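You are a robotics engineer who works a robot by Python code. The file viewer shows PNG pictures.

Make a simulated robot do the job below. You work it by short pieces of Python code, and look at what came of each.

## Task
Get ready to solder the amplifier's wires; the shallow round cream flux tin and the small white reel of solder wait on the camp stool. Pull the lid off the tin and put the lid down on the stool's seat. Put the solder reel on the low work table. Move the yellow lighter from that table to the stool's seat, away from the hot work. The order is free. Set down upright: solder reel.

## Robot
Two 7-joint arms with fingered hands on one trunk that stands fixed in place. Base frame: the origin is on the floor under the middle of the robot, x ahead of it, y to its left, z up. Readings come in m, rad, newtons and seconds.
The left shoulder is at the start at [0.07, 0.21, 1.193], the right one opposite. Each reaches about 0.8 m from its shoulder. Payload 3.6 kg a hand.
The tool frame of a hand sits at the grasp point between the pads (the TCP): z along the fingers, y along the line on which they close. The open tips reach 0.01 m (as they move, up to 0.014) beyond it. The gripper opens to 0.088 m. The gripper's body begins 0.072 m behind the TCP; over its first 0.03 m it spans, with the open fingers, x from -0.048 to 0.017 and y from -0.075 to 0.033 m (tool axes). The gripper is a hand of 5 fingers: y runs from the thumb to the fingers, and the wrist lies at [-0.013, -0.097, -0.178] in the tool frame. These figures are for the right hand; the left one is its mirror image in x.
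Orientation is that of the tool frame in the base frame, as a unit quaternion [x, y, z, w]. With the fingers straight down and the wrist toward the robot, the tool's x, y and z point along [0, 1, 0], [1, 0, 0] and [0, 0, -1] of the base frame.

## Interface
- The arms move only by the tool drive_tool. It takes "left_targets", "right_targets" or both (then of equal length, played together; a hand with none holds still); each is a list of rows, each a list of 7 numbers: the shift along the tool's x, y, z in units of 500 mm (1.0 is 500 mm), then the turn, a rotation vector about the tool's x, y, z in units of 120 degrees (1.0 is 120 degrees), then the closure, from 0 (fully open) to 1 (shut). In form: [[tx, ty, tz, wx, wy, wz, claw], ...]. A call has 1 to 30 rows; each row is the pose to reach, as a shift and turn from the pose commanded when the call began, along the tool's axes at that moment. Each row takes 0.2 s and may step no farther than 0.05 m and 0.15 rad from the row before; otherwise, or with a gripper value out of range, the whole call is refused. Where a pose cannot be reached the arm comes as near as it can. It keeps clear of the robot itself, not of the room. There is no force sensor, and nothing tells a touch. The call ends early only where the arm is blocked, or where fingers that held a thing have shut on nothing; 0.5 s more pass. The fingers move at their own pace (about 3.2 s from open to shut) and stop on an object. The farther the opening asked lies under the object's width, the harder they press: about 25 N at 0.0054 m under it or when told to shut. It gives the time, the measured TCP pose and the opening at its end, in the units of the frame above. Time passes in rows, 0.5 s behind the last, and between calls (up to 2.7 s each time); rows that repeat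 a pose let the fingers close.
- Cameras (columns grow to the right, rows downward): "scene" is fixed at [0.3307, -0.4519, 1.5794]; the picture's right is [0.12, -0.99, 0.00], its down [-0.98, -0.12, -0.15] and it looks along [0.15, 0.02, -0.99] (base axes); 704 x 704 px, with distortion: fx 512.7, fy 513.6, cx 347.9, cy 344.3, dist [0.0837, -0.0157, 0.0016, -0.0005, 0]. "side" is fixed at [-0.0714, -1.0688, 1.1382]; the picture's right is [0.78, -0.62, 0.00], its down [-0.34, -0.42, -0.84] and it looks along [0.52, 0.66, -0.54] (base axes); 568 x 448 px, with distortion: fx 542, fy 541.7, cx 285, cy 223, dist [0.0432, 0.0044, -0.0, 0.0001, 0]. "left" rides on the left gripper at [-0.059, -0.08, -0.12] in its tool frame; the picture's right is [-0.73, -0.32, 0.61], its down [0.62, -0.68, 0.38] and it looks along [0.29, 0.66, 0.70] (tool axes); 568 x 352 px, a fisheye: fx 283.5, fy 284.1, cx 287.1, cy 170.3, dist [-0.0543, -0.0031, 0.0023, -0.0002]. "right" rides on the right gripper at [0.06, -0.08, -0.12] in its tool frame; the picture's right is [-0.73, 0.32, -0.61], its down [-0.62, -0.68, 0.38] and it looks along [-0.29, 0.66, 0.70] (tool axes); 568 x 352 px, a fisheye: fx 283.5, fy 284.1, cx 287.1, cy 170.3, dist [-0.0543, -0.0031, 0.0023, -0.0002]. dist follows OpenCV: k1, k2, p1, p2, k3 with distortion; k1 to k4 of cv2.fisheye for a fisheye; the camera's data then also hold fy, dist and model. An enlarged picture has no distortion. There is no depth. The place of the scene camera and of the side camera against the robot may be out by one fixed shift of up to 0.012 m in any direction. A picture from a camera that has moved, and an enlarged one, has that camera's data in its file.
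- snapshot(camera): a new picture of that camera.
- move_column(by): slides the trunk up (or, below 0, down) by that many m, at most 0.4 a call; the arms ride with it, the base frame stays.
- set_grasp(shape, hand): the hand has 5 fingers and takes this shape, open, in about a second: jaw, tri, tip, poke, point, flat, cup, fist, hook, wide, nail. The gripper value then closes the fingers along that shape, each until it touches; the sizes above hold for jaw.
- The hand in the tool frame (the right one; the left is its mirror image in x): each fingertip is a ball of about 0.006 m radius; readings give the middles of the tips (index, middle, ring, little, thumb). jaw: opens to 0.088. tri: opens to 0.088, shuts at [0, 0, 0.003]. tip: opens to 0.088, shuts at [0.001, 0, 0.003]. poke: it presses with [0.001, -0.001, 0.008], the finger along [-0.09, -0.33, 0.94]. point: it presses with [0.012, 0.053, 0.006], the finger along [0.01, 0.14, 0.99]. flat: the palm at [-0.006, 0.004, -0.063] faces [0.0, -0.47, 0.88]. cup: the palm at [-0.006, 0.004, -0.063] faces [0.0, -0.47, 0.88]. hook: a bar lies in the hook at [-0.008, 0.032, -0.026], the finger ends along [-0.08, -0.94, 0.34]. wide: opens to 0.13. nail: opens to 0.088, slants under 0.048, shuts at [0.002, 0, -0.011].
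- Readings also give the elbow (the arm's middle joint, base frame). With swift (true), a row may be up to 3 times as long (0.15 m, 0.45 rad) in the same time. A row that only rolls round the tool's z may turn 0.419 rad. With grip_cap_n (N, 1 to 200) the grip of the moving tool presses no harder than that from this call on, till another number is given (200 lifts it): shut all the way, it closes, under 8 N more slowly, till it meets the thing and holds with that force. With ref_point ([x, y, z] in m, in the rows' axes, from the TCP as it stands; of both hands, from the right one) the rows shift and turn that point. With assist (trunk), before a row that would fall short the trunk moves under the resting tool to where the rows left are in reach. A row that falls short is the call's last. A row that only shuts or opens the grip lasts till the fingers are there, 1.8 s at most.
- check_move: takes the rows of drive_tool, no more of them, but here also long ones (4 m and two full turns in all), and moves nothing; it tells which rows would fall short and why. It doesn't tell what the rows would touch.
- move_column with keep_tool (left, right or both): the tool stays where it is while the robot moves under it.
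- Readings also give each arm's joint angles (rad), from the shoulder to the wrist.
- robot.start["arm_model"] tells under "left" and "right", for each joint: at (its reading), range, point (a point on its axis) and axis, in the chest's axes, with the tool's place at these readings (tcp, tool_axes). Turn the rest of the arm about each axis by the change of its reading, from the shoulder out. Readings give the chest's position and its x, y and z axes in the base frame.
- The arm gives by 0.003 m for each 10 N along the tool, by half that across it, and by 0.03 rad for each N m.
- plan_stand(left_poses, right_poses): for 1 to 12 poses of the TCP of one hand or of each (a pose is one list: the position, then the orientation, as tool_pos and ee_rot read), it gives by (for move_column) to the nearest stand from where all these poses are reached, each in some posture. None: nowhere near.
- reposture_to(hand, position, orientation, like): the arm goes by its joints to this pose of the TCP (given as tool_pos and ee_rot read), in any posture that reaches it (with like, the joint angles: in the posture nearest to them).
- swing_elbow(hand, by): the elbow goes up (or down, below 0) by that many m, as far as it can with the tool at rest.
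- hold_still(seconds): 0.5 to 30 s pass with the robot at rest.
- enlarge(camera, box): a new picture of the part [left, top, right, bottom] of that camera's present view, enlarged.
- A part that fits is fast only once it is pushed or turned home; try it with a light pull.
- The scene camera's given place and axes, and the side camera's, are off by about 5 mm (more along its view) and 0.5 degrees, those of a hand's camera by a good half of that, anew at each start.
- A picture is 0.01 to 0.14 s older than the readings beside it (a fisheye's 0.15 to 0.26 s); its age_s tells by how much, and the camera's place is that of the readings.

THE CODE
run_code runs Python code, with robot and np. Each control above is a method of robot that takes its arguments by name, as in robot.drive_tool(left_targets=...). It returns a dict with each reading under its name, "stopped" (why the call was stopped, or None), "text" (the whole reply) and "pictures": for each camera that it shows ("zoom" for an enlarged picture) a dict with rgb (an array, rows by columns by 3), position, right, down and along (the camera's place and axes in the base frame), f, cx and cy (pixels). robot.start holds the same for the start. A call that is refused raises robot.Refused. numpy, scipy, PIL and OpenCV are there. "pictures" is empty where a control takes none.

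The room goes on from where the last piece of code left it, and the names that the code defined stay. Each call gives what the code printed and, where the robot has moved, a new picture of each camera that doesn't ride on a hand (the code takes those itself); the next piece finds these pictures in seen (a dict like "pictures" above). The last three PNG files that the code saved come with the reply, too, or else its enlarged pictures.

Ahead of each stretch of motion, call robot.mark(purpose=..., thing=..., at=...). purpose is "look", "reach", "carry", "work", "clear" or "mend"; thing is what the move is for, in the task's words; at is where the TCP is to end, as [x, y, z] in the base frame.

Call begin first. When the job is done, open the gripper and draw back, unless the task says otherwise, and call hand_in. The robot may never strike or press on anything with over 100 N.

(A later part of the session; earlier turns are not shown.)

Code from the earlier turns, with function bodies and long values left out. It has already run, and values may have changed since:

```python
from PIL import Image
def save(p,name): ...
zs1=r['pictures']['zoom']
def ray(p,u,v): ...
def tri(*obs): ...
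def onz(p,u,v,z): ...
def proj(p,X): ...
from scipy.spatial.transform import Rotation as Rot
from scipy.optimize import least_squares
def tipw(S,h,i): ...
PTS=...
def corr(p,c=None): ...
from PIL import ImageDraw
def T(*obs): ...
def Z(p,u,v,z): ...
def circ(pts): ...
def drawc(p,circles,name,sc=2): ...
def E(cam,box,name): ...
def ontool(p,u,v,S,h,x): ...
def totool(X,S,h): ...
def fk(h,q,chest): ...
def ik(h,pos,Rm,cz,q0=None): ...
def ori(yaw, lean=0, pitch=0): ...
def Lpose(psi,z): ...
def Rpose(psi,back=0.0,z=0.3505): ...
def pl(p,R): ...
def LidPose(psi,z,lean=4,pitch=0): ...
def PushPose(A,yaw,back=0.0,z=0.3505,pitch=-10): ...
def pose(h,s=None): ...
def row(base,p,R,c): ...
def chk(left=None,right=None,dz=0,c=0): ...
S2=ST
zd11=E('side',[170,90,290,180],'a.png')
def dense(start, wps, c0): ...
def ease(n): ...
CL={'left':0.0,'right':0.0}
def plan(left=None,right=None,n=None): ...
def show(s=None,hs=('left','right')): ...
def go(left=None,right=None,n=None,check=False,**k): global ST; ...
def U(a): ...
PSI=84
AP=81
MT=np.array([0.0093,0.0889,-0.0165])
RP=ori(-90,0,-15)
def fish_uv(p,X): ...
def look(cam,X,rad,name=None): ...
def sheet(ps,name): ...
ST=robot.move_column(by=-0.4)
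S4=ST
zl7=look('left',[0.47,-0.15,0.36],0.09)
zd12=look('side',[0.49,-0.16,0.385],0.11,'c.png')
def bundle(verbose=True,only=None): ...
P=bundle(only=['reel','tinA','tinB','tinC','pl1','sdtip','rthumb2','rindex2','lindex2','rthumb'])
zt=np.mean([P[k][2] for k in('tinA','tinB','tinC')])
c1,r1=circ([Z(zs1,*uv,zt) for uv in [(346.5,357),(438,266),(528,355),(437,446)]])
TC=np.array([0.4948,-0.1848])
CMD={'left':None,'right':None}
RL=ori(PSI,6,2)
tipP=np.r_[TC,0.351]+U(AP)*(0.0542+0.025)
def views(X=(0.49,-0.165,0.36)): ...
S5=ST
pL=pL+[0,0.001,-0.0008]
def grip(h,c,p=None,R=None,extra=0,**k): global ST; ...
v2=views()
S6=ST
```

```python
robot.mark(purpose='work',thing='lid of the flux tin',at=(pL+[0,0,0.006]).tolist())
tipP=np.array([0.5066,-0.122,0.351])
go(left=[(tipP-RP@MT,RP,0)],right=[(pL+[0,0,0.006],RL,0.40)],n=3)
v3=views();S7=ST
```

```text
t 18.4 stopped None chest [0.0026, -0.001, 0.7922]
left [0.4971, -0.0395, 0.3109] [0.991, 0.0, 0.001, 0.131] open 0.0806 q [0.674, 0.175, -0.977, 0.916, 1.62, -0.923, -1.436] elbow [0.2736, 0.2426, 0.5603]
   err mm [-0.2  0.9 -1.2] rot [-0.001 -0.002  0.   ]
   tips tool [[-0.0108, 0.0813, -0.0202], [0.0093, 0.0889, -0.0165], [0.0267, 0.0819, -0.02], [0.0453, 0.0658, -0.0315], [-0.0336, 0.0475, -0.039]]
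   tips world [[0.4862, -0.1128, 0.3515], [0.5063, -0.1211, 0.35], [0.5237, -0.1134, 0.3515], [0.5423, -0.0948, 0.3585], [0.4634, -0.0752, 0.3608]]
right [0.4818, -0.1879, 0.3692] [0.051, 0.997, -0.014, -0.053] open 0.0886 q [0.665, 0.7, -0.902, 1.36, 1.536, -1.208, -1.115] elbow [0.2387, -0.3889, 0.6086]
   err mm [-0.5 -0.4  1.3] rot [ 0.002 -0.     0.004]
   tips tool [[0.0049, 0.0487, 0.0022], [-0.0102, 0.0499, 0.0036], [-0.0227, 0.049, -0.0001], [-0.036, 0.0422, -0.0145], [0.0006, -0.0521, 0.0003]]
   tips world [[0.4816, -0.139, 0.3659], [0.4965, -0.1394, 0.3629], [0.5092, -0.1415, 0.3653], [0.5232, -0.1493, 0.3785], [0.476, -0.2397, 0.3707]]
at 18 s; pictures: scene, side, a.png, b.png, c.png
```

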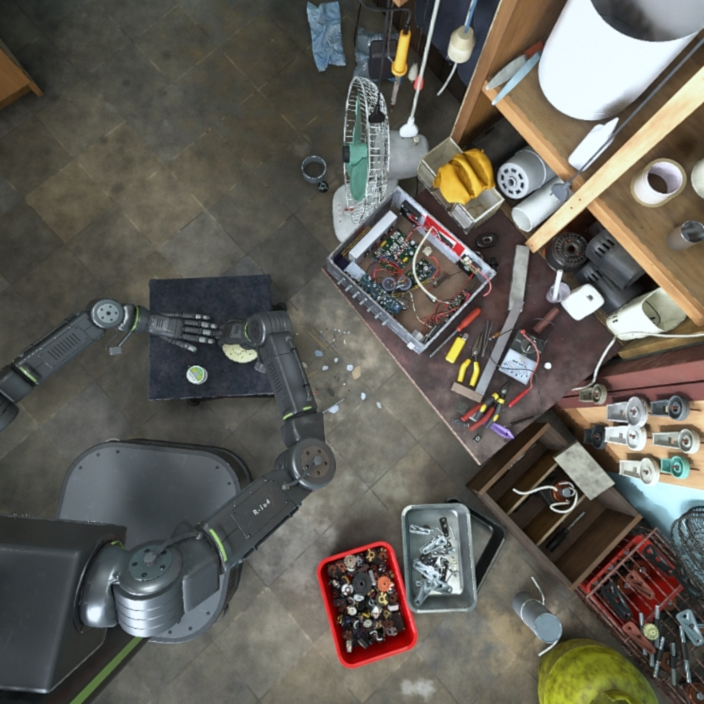

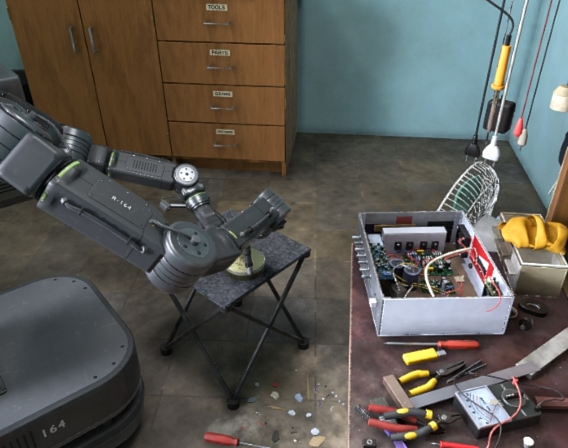

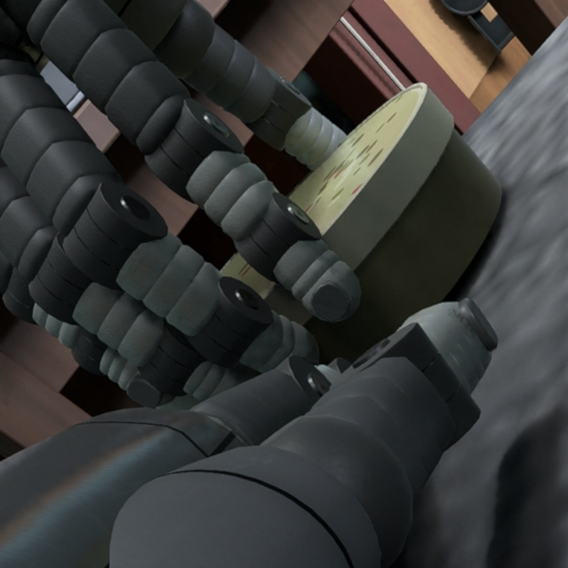

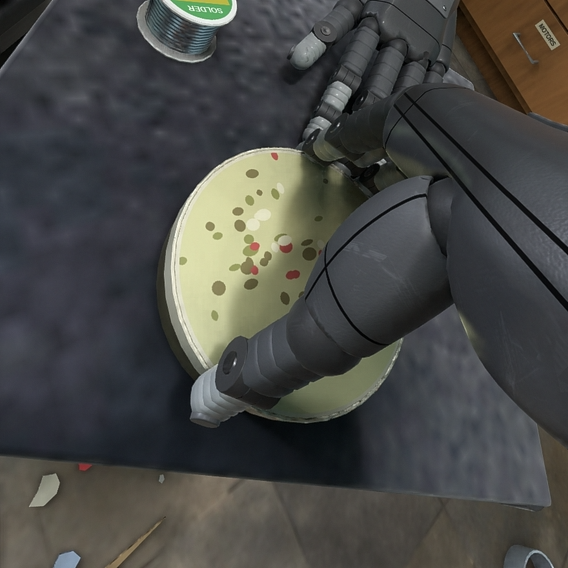

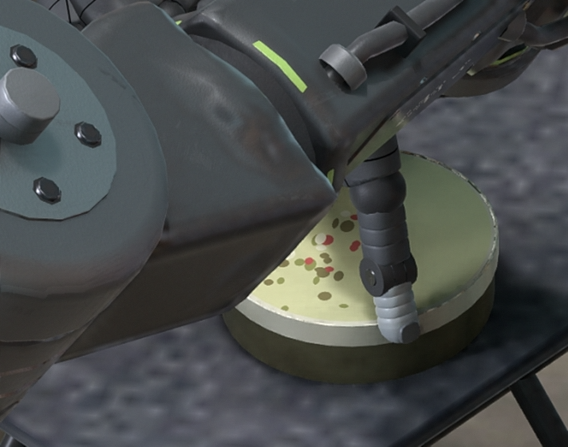

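```python
SP={'A':(363,397),'B':(442,336),'C':(469,409.5),'D':(386,410),'E':(365.5,351.5),'F':(460.5,435),'G':(484.5,407),'H':(434,426.5),'I':(463,366.5)}
LP={k:Z(zs1,*v,0.3678)-np.r_[TC,0.3678] for k,v in SP.items()}
a=look('left',[0.49,-0.16,0.365],0.065);b=v3[1];c=look('side',[0.49,-0.19,0.362],0.06);d=look('scene',[0.49,-0.17,0.365],0.085)
def mark(p,pts,name,sc=2):
    im=Image.fromarray(p['rgb']);im=im.resize((im.width*sc,im.height*sc),Image.LANCZOS);dr=ImageDraw.Draw(im);q=corr(p)
    for k,X in pts.items():
        u,v=(proj(q,X)+0.5)*sc;r=sc*0.006*q['f']/((np.array(X)-q['position'])@q['along']);dr.ellipse([u-r,v-r,u+r,v+r],outline='red');dr.text((u,v),str(k),fill='yellow')
    im.save(name)
tp={h[0]+str(i):tipw(ST,h,i) for h in('left','right') for i in range(5)}
mark(a,tp,'a.png');mark(b,tp,'b.png');mark(c,tp,'c.png');v3b=(a,b,c,d)
```

```text
at 18 s; pictures: a.png, b.png, c.png
```

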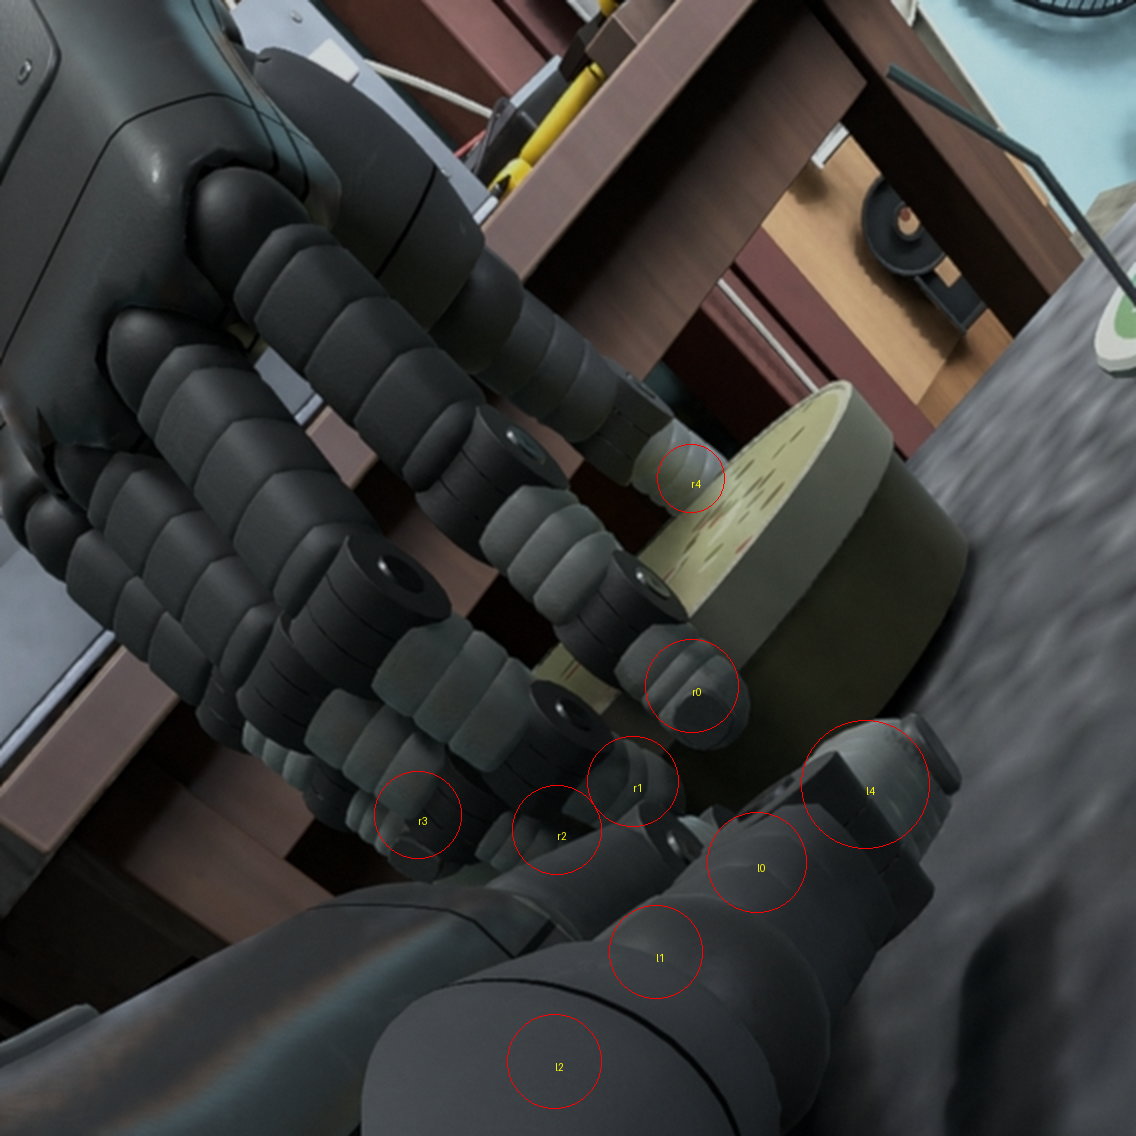

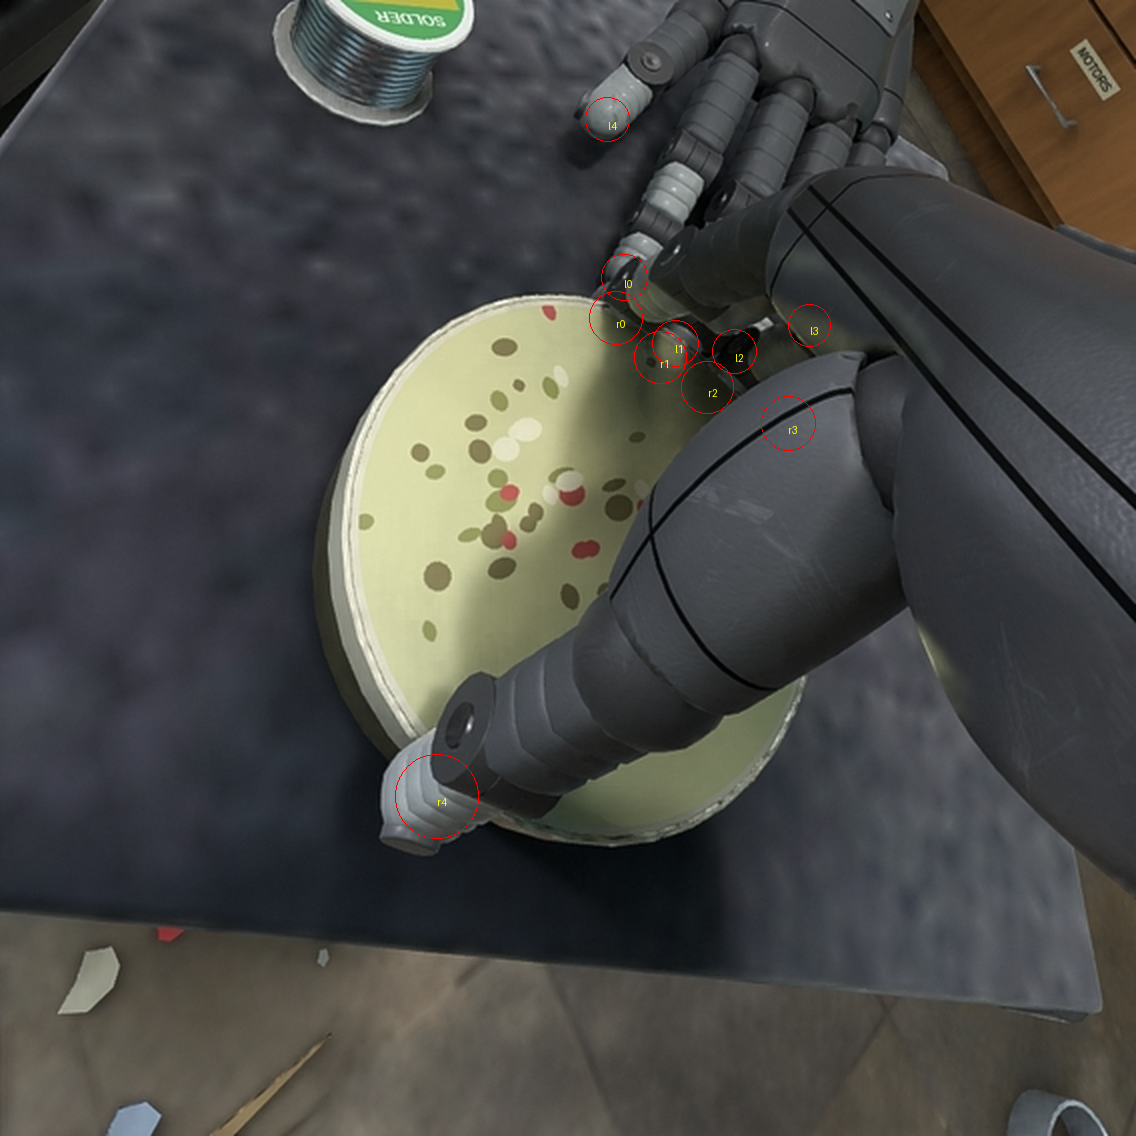

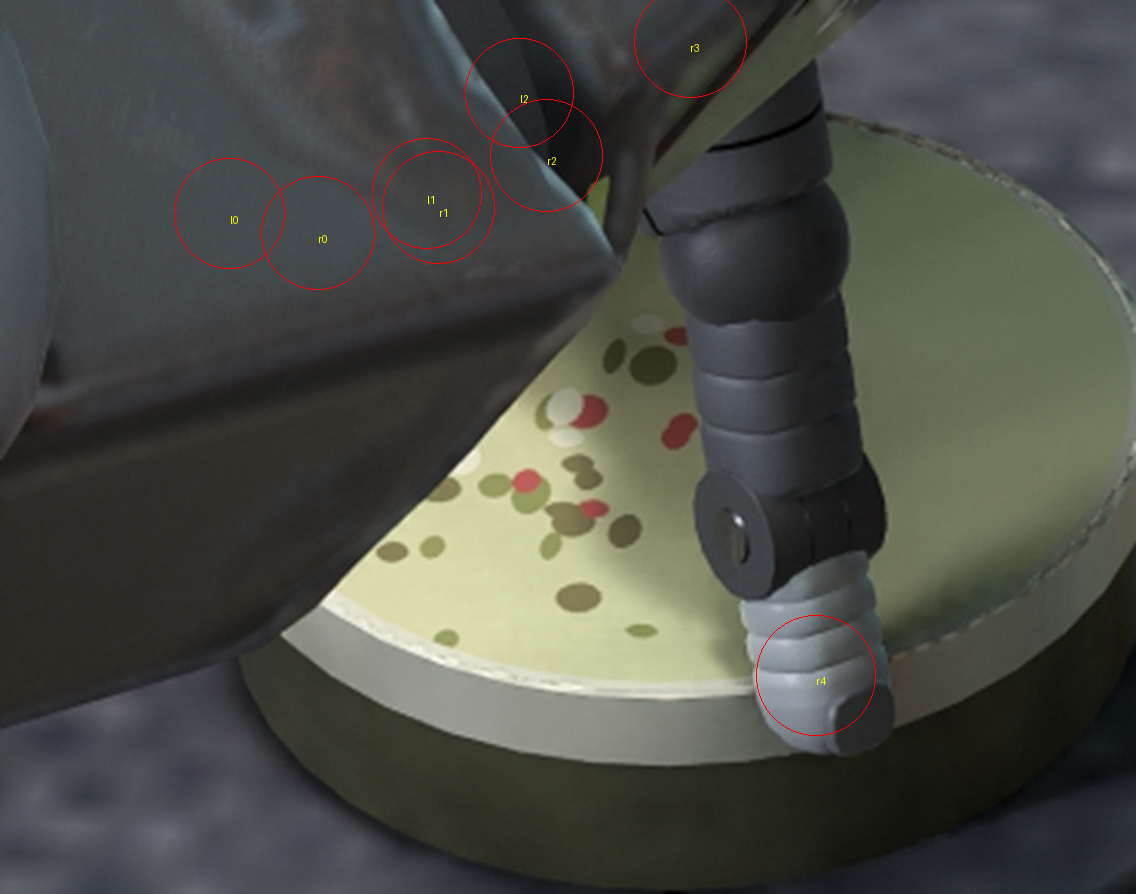

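```python
def lidfit(obs,x0=None):
    def f(x):
        R=Rot.from_rotvec(x[3:]);return np.concatenate([(proj(corr(p),x[:3]+R.apply(LP[k]))-[u,v])*np.linalg.norm(x[:3]-p['position'])/p['f']*1000 for p,k,u,v in obs])
    s=least_squares(f,np.r_[TC,0.368,0,0,0] if x0 is None else x0,x_scale=0.01);print('lid',s.x[:3].round(4),np.degrees(s.x[3:]).round(1),'res mm',np.abs(s.fun).max().round(2));return s.x
def drawlid(p,x,name,body=True,sc=2):
    im=Image.fromarray(p['rgb']);im=im.resize((im.width*sc,im.height*sc),Image.LANCZOS);d=ImageDraw.Draw(im);q=corr(p);R=Rot.from_rotvec(x[3:])
    for r,z,col in [(0.0495,0,'red'),(0.0495,-0.009,'blue'),(0.0483,-0.026,'cyan')]:
        for t in np.linspace(0,2*np.pi,90):
            u,v=(proj(q,x[:3]+R.apply([r*np.cos(t),r*np.sin(t),z]))+0.5)*sc;d.ellipse([u-1,v-1,u+1,v+1],fill=col)
    im.save(name)
h=lambda u:u/2-0.25
x3=lidfit([(b,'A',h(549),h(312)),(b,'C',h(437),h(576)),(b,'D',h(504),h(347)),(b,'F',h(366),h(521)),(b,'G',h(429),h(631)),(b,'E',h(651),h(362)),(c,'C',h(578),h(597)),(c,'G',h(641),h(630)),(c,'F',h(446),h(638)),(c,'H',h(392),h(551)),(a,'A',h(744),h(546))])
drawlid(a,x3,'a.png');drawlid(c,x3,'c.png')
Rl=Rot.from_rotvec(x3[3:])
for k,X in tp.items():
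    l=Rl.inv().apply(X-x3[:3]);print(k,'rad',np.hypot(*l[:2]).round(4),'ang',np.degrees(np.arctan2(l[1],l[0])).round(0),'z',l[2].round(4))
for A in (0,90,180,270): print(A,(x3[:3]+Rl.apply(U(A)*0.0483+[0,0,-0.026])).round(4))
bb=v2[1];cc=v2[2]
x2=lidfit([(bb,'A',270,168.5),(bb,'C',222,295.5),(bb,'D',249,185),(bb,'F',186,269),(bb,'G',219,322),(cc,'C',324,299),(cc,'G',343,308),(cc,'F',285,312),(v2[0],'A',358,202)])
for i in range(5):
    l=Rot.from_rotvec(x2[3:]).inv().apply(tipw(S6,'right',i)-x2[:3]);print(i,'rad',np.hypot(*l[:2]).round(4),'ang',np.degrees(np.arctan2(l[1],l[0])).round(0),'z',l[2].round(4))
```

```text
lid [ 0.493  -0.1888  0.3688] [ 3.4 -0.4 -0.2] res mm 1.4
l0 rad 0.0752 ang 95.0 z -0.0217
l1 rad 0.0678 ang 79.0 z -0.0229
l2 rad 0.0803 ang 68.0 z -0.0219
l3 rad 0.1053 ang 62.0 z -0.0162
l4 rad 0.1167 ang 105.0 z -0.0144
r0 rad 0.0508 ang 103.0 z -0.0057
r1 rad 0.049 ang 86.0 z -0.0088
r2 rad 0.0496 ang 71.0 z -0.0064
r3 rad 0.0501 ang 53.0 z 0.0071
r4 rad 0.0535 ang -108.0 z 0.0051
0 [ 0.5415 -0.1874  0.3432]
90 [ 0.4933 -0.139   0.3457]
180 [ 0.4449 -0.1871  0.3425]
270 [ 0.4931 -0.2354  0.34  ]
lid [ 0.4945 -0.1897  0.3681] [ 1.4 -2.3 -0.4] res mm 0.93
0 rad 0.0524 ang 102.0 z -0.0103
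1 rad 0.0513 ang 86.0 z -0.0126
2 rad 0.0516 ang 70.0 z -0.0122
3 rad 0.0538 ang 55.0 z 0.0009
4 rad 0.0575 ang -106.0 z -0.0021
at 18 s; pictures: a.png, c.png
```

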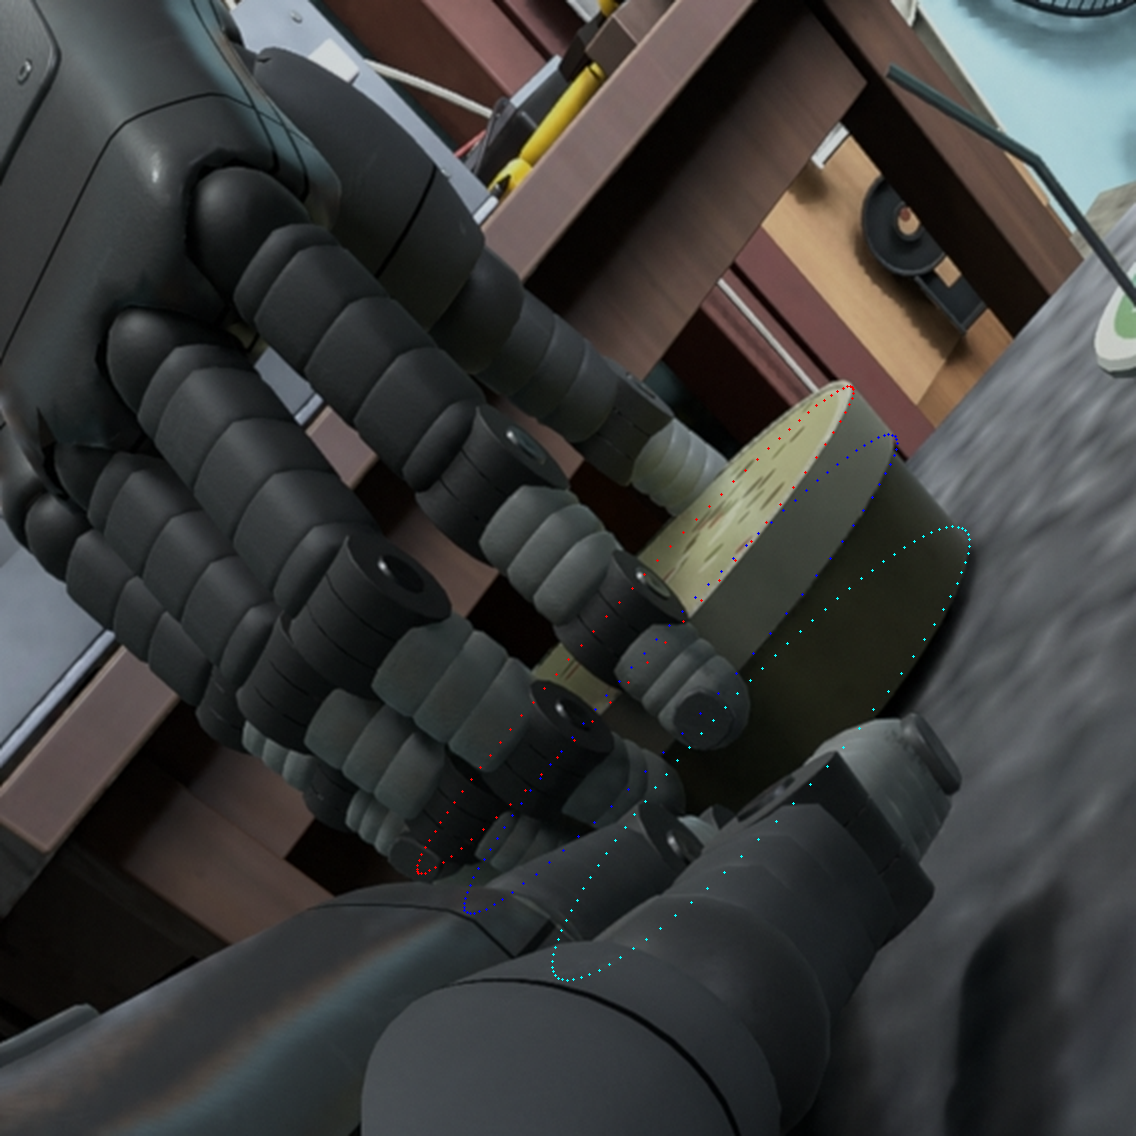

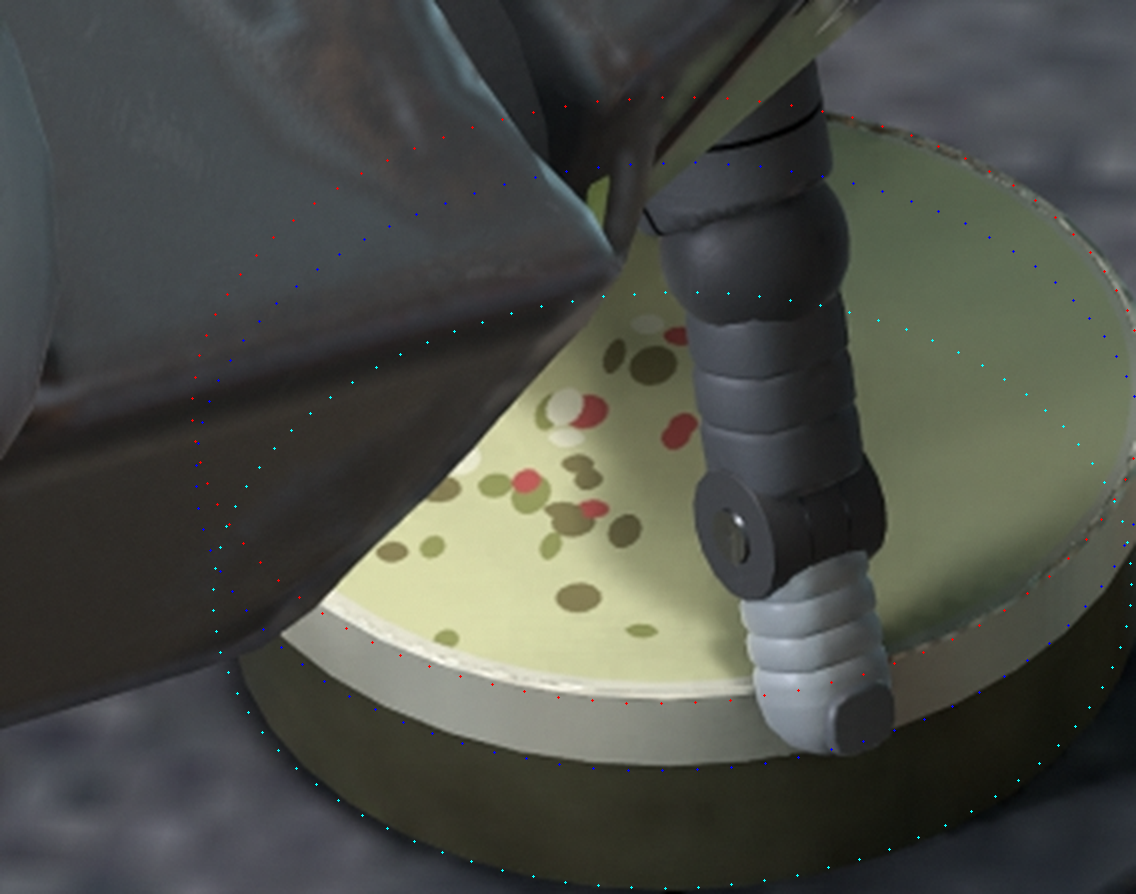

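```python
robot.mark(purpose='mend',thing='lid of the flux tin',at=[float(pL[0]),float(pL[1]),0.3633])
def drive(**kw):
    # explicit world rows per hand: lists of (p,R,c)
    global ST
    k={a:b for a,b in kw.items() if a not in('left','right')};hs=[h for h in('left','right') if h in kw]
    for h in hs:
        base=CMD[h] or pose(h);k[h+'_targets']=[row(base,p,R,c) for p,R,c in kw[h]]
    ST=robot.drive_tool(**k)
    for h in hs: p,R,c=kw[h][-1];CMD[h]=(np.array(p,float),R);CL[h]=c
    show(hs=hs)
    if ST['stopped']:
        print(ST['text'])
        for h in hs: CMD[h]=None
p0=CMD['right'][0].copy();pG=np.r_[pL[:2],0.3633];RG=ori(PSI,6,-2.5)
rr=[(p0-[0,0,0.001],RL,0.15),(p0-[0,0,0.003],RL,0.15),(p0-[0,0,0.004],ori(PSI,6,0),0.15),(pG,RG,0.15),(pG,RG,0.45),(pG,RG,0.45),(pG,RG,0.45),(pG,RG,0.45),(pG,RG,0.45)]
t0=tipP.copy();tipP=np.array([0.5042,-0.131,0.3502])
ll=[(t0+(tipP-t0)*s-RP@MT,RP,0) for s in (0.03,0.08,0.15,0.25,0.4,0.55,0.72,0.88,1)]
drive(left=ll,right=rr)
v4=views();S8=ST
```

```text
t 21.7 stopped None chest [0.0022, -0.0007, 0.7922]
left [0.495, -0.049, 0.31] [0.991, 0.0, 0.001, 0.132] open 0.0806 q [0.67, 0.157, -0.983, 0.911, 1.606, -0.911, -1.426] elbow [0.2729, 0.2348, 0.5621]
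   err mm [ 0.1  0.4 -1.3] rot [-0.003 -0.002  0.   ]
   tips tool [[-0.0108, 0.0813, -0.0202], [0.0093, 0.0889, -0.0165], [0.0267, 0.0819, -0.02], [0.0453, 0.0658, -0.0315], [-0.0336, 0.0475, -0.039]]
   tips world [[0.4841, -0.1222, 0.3508], [0.5042, -0.1305, 0.3492], [0.5216, -0.1228, 0.3508], [0.5402, -0.1042, 0.3577], [0.4613, -0.0846, 0.36]]
right [0.4834, -0.1869, 0.3659] [0.048, 0.997, 0.023, -0.052] open 0.0836 q [0.635, 0.693, -0.864, 1.318, 1.606, -1.197, -1.203] elbow [0.2348, -0.3873, 0.6027]
   err mm [1.1 0.6 2.6] rot [-0.003  0.002  0.006]
   tips tool [[0.0043, 0.0481, 0.0019], [-0.0095, 0.0504, 0.0031], [-0.0227, 0.049, -0.0001], [-0.0364, 0.0462, -0.0151], [-0.0004, -0.0554, -0.0012]]
   tips world [[0.4837, -0.1386, 0.3664], [0.4974, -0.1375, 0.3639], [0.5107, -0.1403, 0.3656], [0.5255, -0.1451, 0.3789], [0.4785, -0.2421, 0.3648]]
at 22 s; pictures: scene, side, a.png, b.png, c.png
```

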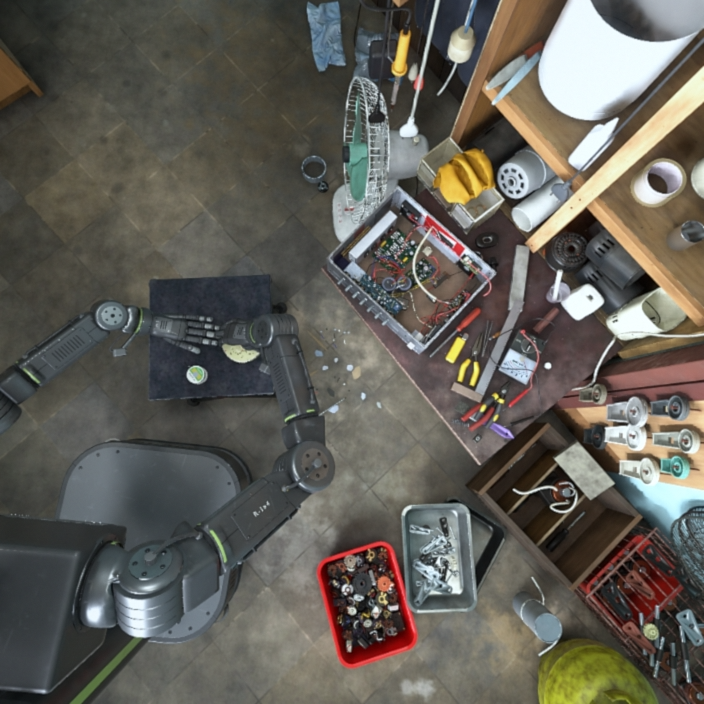

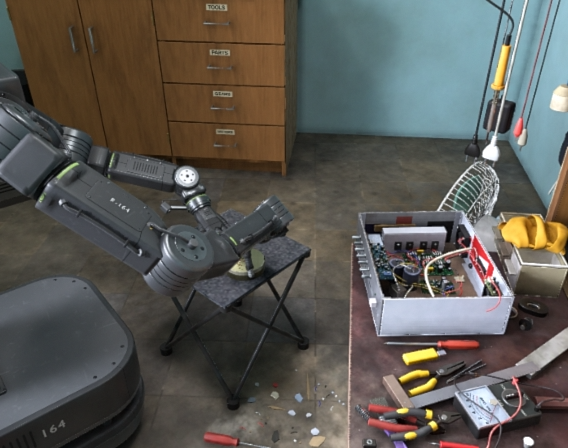

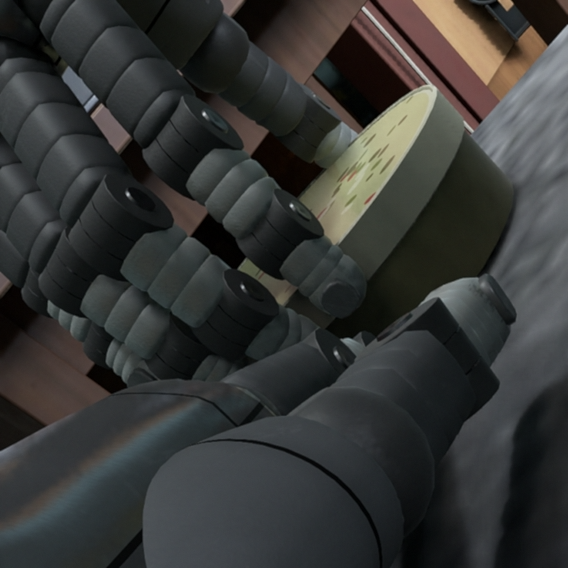

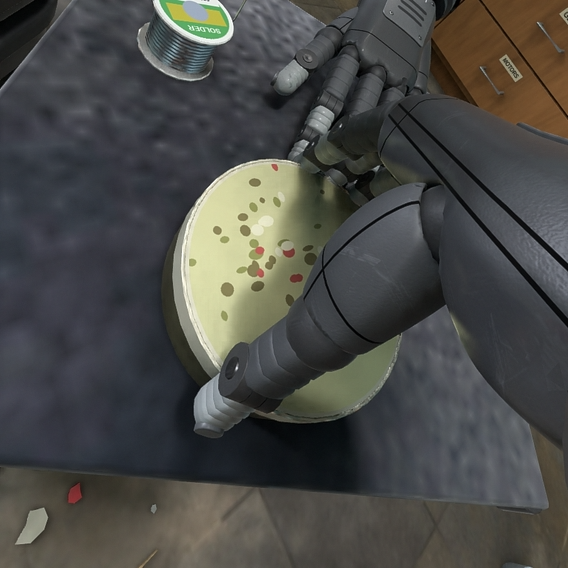

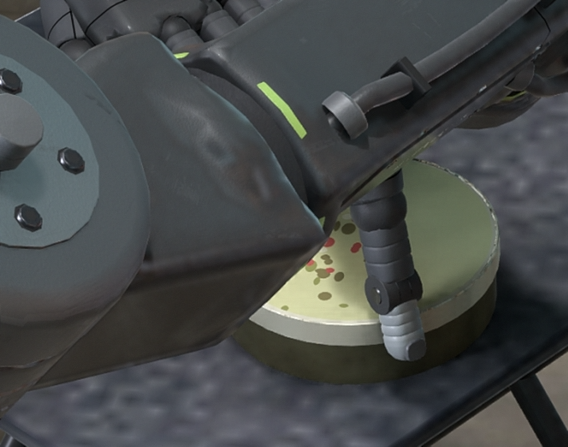

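```python
tipP=np.array([0.5042,-0.131,0.3502])+U(257)*0.009
robot.mark(purpose='work',thing='flux tin (hold its body)',at=(tipP-RP@MT).tolist())
go(left=[(tipP-RP@MT,RP,0)],n=4);show(hs=('right',))
v5=views();S9=ST
```

```text
t 22.8 stopped None chest [0.0023, -0.0008, 0.7921]
left [0.4929, -0.058, 0.3109] [0.991, 0.0, 0.001, 0.132] open 0.0806 q [0.67, 0.141, -0.986, 0.909, 1.597, -0.902, -1.414] elbow [0.2735, 0.2323, 0.5603]
   err mm [ 0.   0.2 -0.4] rot [-0.003 -0.002  0.   ]
   tips tool [[-0.0108, 0.0813, -0.0202], [0.0092, 0.0881, -0.0151], [0.0267, 0.0819, -0.02], [0.0453, 0.0658, -0.0315], [-0.0336, 0.0475, -0.039]]
   tips world [[0.482, -0.1312, 0.3517], [0.502, -0.1391, 0.3486], [0.5195, -0.1318, 0.3517], [0.5381, -0.1132, 0.3586], [0.4592, -0.0936, 0.3609]]
t 22.8 stopped None chest [0.0023, -0.0008, 0.7921]
right [0.4838, -0.1879, 0.3647] [0.048, 0.997, 0.022, -0.052] open 0.0831 q [0.635, 0.693, -0.864, 1.316, 1.604, -1.199, -1.203] elbow [0.2348, -0.3873, 0.6027]
   err mm [ 1.5 -0.4  1.4] rot [-0.005  0.002  0.006]
   tips tool [[0.0048, 0.0461, 0.0022], [-0.01, 0.0477, 0.0036], [-0.0233, 0.0468, 0.0006], [-0.0364, 0.0462, -0.0151], [0.0002, -0.0563, -0.0012]]
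   tips world [[0.4833, -0.1415, 0.3648], [0.498, -0.1412, 0.3619], [0.5114, -0.1435, 0.3635], [0.5259, -0.1461, 0.3776], [0.4782, -0.2439, 0.3637]]
at 23 s; pictures: scene, side, a.png, b.png, c.png
```

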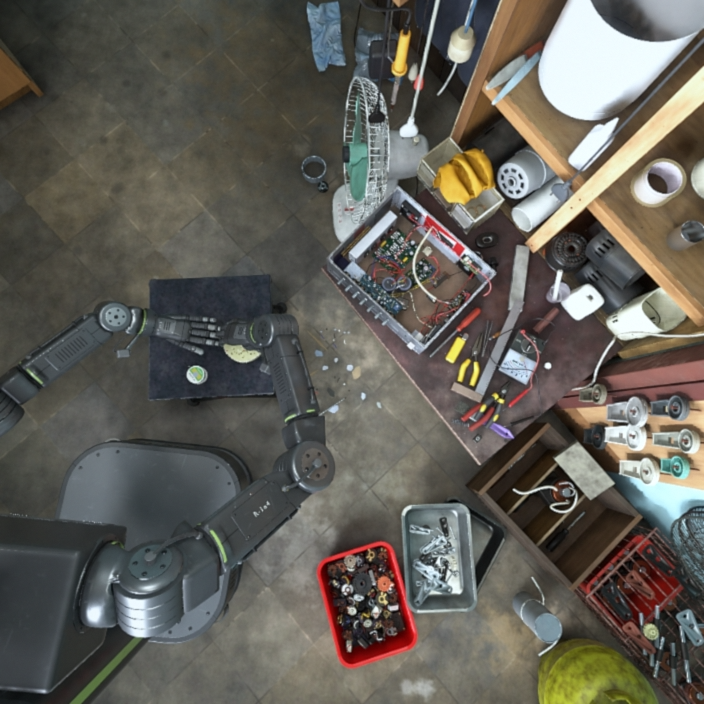

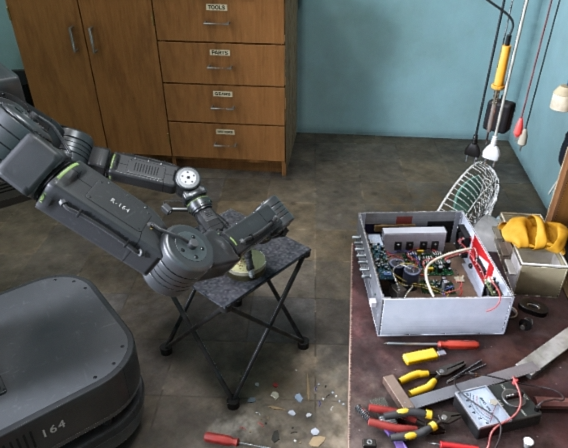

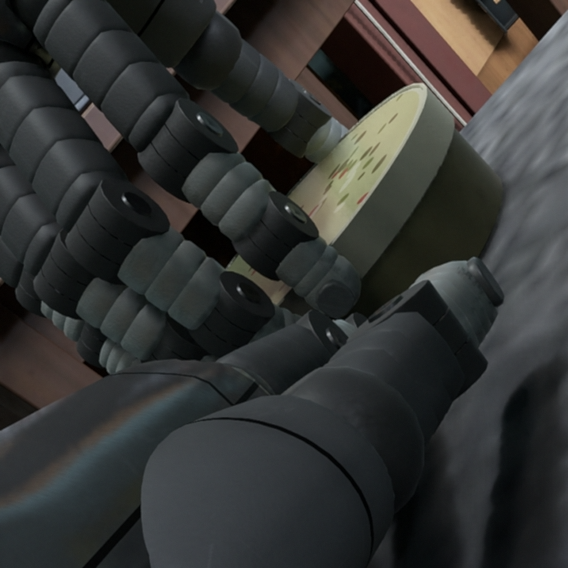

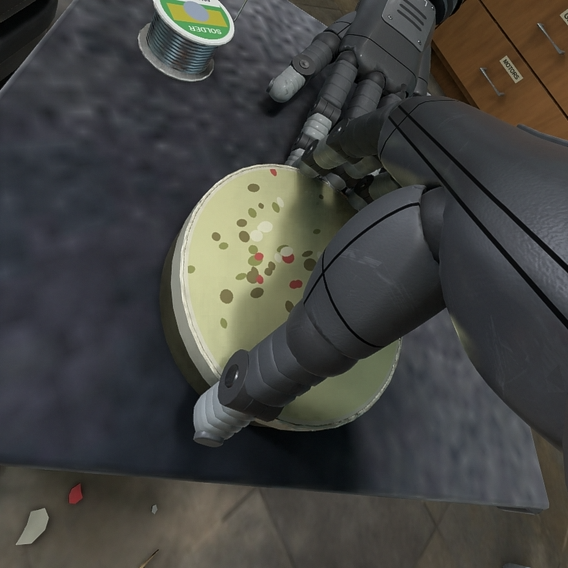

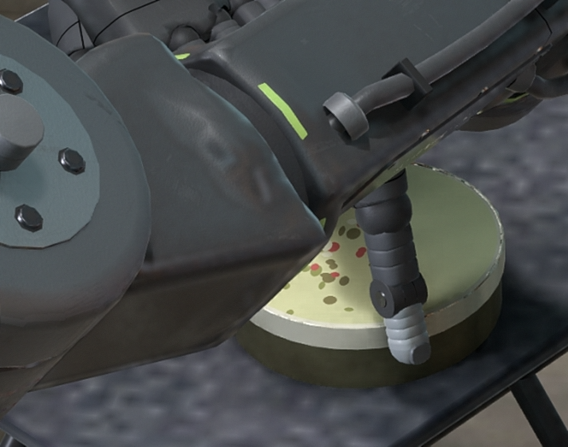

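```python
pH=pG+[0,0,0.0048];RH=ori(PSI,6,-5)
robot.mark(purpose='work',thing='lid of the flux tin',at=pH.tolist())
tipP=tipP+U(257)*0.002
go(left=[(tipP-RP@MT,RP,0)],right=[(pH,RH,0.45)],n=4)
v6=views();S10=ST
```

```text
t 24.2 stopped None chest [0.0026, -0.001, 0.7921]
left [0.4931, -0.0595, 0.3104] [0.991, 0.002, 0.0, 0.134] open 0.0806 q [0.667, 0.14, -0.983, 0.906, 1.6, -0.899, -1.421] elbow [0.2725, 0.2268, 0.5628]
   err mm [ 0.7  0.6 -0.9] rot [-0.007  0.001  0.004]
   tips tool [[-0.0108, 0.0813, -0.0202], [0.0092, 0.0888, -0.0159], [0.0267, 0.0819, -0.02], [0.0453, 0.0658, -0.0315], [-0.0336, 0.0475, -0.039]]
   tips world [[0.4826, -0.1326, 0.3515], [0.5026, -0.1409, 0.3493], [0.5201, -0.133, 0.3514], [0.5386, -0.1144, 0.3582], [0.4597, -0.0951, 0.3606]]
right [0.4835, -0.1882, 0.3669] [0.048, 0.997, 0.041, -0.05] open 0.0837 q [0.62, 0.7, -0.841, 1.314, 1.642, -1.197, -1.236] elbow [0.23, -0.3915, 0.599]
   err mm [ 1.2 -0.7 -1.2] rot [-0.01   0.     0.004]
   tips tool [[0.0042, 0.0452, 0.0031], [-0.01, 0.0469, 0.0043], [-0.0236, 0.046, 0.0002], [-0.0364, 0.0462, -0.0151], [0.0009, -0.0569, -0.0007]]
   tips world [[0.4836, -0.1427, 0.3677], [0.4977, -0.1422, 0.3652], [0.5114, -0.1447, 0.3678], [0.5256, -0.147, 0.3817], [0.477, -0.2446, 0.3633]]
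at 24 s; pictures: scene, side, a.png, b.png, c.png
```

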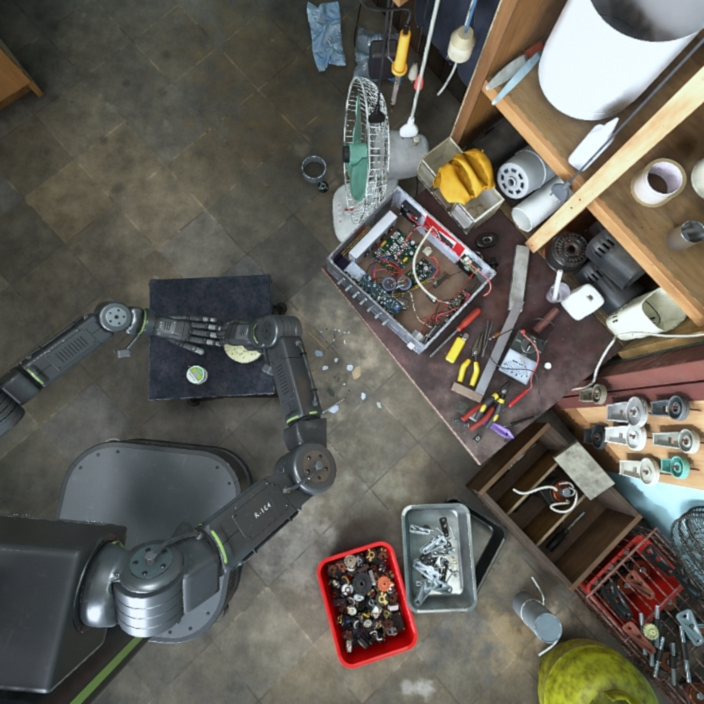

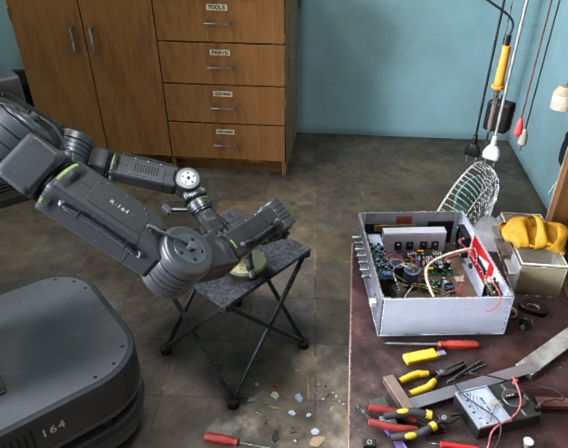

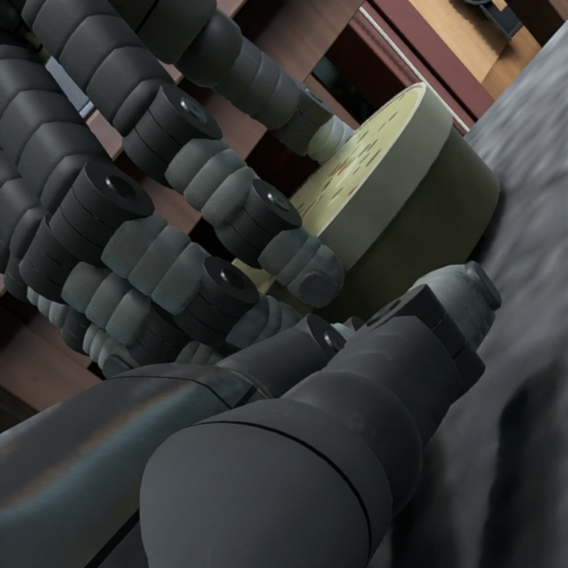

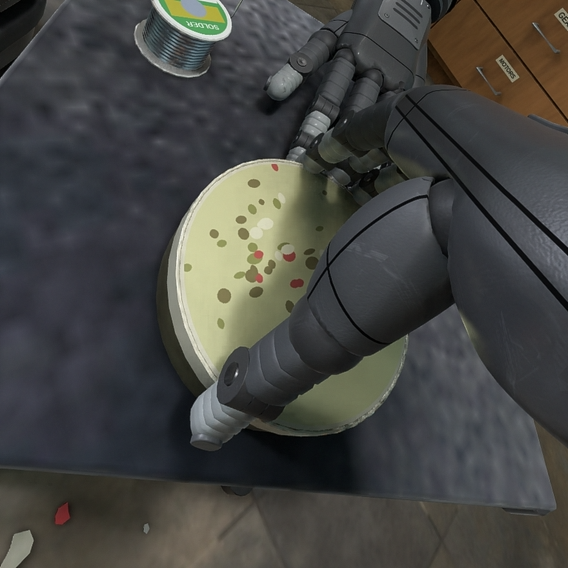

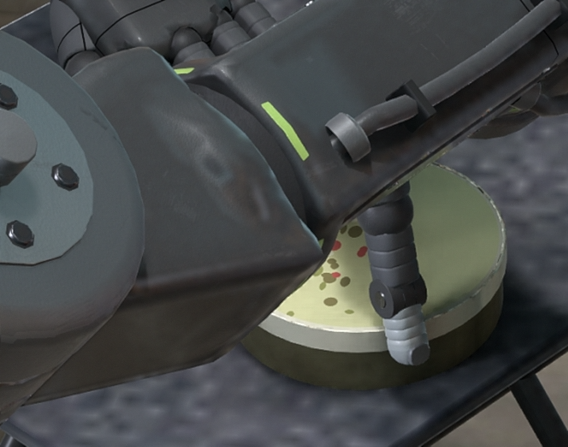

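```python
tipP=tipP+U(257)*0.005+[0,0,0.001]
go(left=[(tipP-RP@MT,RP,0)],right=[(pH,RH,0.60)],n=4)
v7=views();S11=ST
def fkerr(h,s=None,cmd=None):
    s=s or ST;p,R,_=fk(h,np.array(s[h+'_joint angles']),np.zeros(3));A=np.array(s['chest axes']).T
    return (A@p+s['chest position']).round(4)
for s in (S5,S6,S7,S8,S9,S10,S11): print(fkerr('left',s),s['left_tool_pos'],fkerr('right',s),s['right_tool_pos'])
```

```text
t 25.7 stopped None chest [0.0025, -0.001, 0.7921]
left [0.4929, -0.0627, 0.3105] [0.991, 0.004, 0.001, 0.137] open 0.0806 q [0.665, 0.133, -0.981, 0.906, 1.597, -0.894, -1.414] elbow [0.2707, 0.2271, 0.5591]
   err mm [ 1.6  2.3 -1.8] rot [-0.013 -0.001  0.008]
   tips tool [[-0.0108, 0.0813, -0.0202], [0.0086, 0.088, -0.0148], [0.0267, 0.0819, -0.02], [0.0453, 0.0658, -0.0315], [-0.0336, 0.0475, -0.039]]
   tips world [[0.4827, -0.1356, 0.352], [0.5021, -0.1433, 0.3486], [0.5202, -0.1359, 0.352], [0.5386, -0.1171, 0.3587], [0.4595, -0.0981, 0.3609]]
right [0.4821, -0.1898, 0.3671] [0.05, 0.997, 0.039, -0.051] open 0.0839 q [0.62, 0.703, -0.841, 1.316, 1.639, -1.197, -1.232] elbow [0.2286, -0.3931, 0.6032]
   err mm [-0.2 -2.3 -1. ] rot [-0.014  0.003  0.001]
   tips tool [[0.0033, 0.0443, 0.0036], [-0.0105, 0.046, 0.0034], [-0.0229, 0.0448, 0.0015], [-0.0364, 0.0462, -0.0151], [0.0011, -0.0579, -0.0021]]
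   tips world [[0.4831, -0.1452, 0.3671], [0.4969, -0.1449, 0.366], [0.5093, -0.1474, 0.3664], [0.5244, -0.1487, 0.3816], [0.4752, -0.2473, 0.3651]]
[ 0.4969 -0.0225  0.3114] [0.4974, -0.0233, 0.3119] [ 0.4842 -0.1888  0.3635] [0.4839, -0.1907, 0.3631]
[ 0.497  -0.0232  0.3118] [0.4973, -0.0232, 0.3119] [ 0.4842 -0.1876  0.3624] [0.4845, -0.1887, 0.3615]
[ 0.4987 -0.0386  0.3121] [0.4971, -0.0395, 0.3109] [ 0.4825 -0.1869  0.3695] [0.4818, -0.1879, 0.3692]
[ 0.4949 -0.0476  0.3101] [0.495, -0.049, 0.31] [ 0.4826 -0.1859  0.3659] [0.4834, -0.1869, 0.3659]
[ 0.4933 -0.0567  0.3111] [0.4929, -0.058, 0.3109] [ 0.4824 -0.1869  0.3651] [0.4838, -0.1879, 0.3647]
[ 0.4934 -0.0569  0.31  ] [0.4931, -0.0595, 0.3104] [ 0.4824 -0.1875  0.3681] [0.4835, -0.1882, 0.3669]
[ 0.4927 -0.0612  0.3109] [0.4929, -0.0627, 0.3105] [ 0.4823 -0.1892  0.3683] [0.4821, -0.1898, 0.3671]
at 26 s; pictures: scene, side, a.png, b.png, c.png
```

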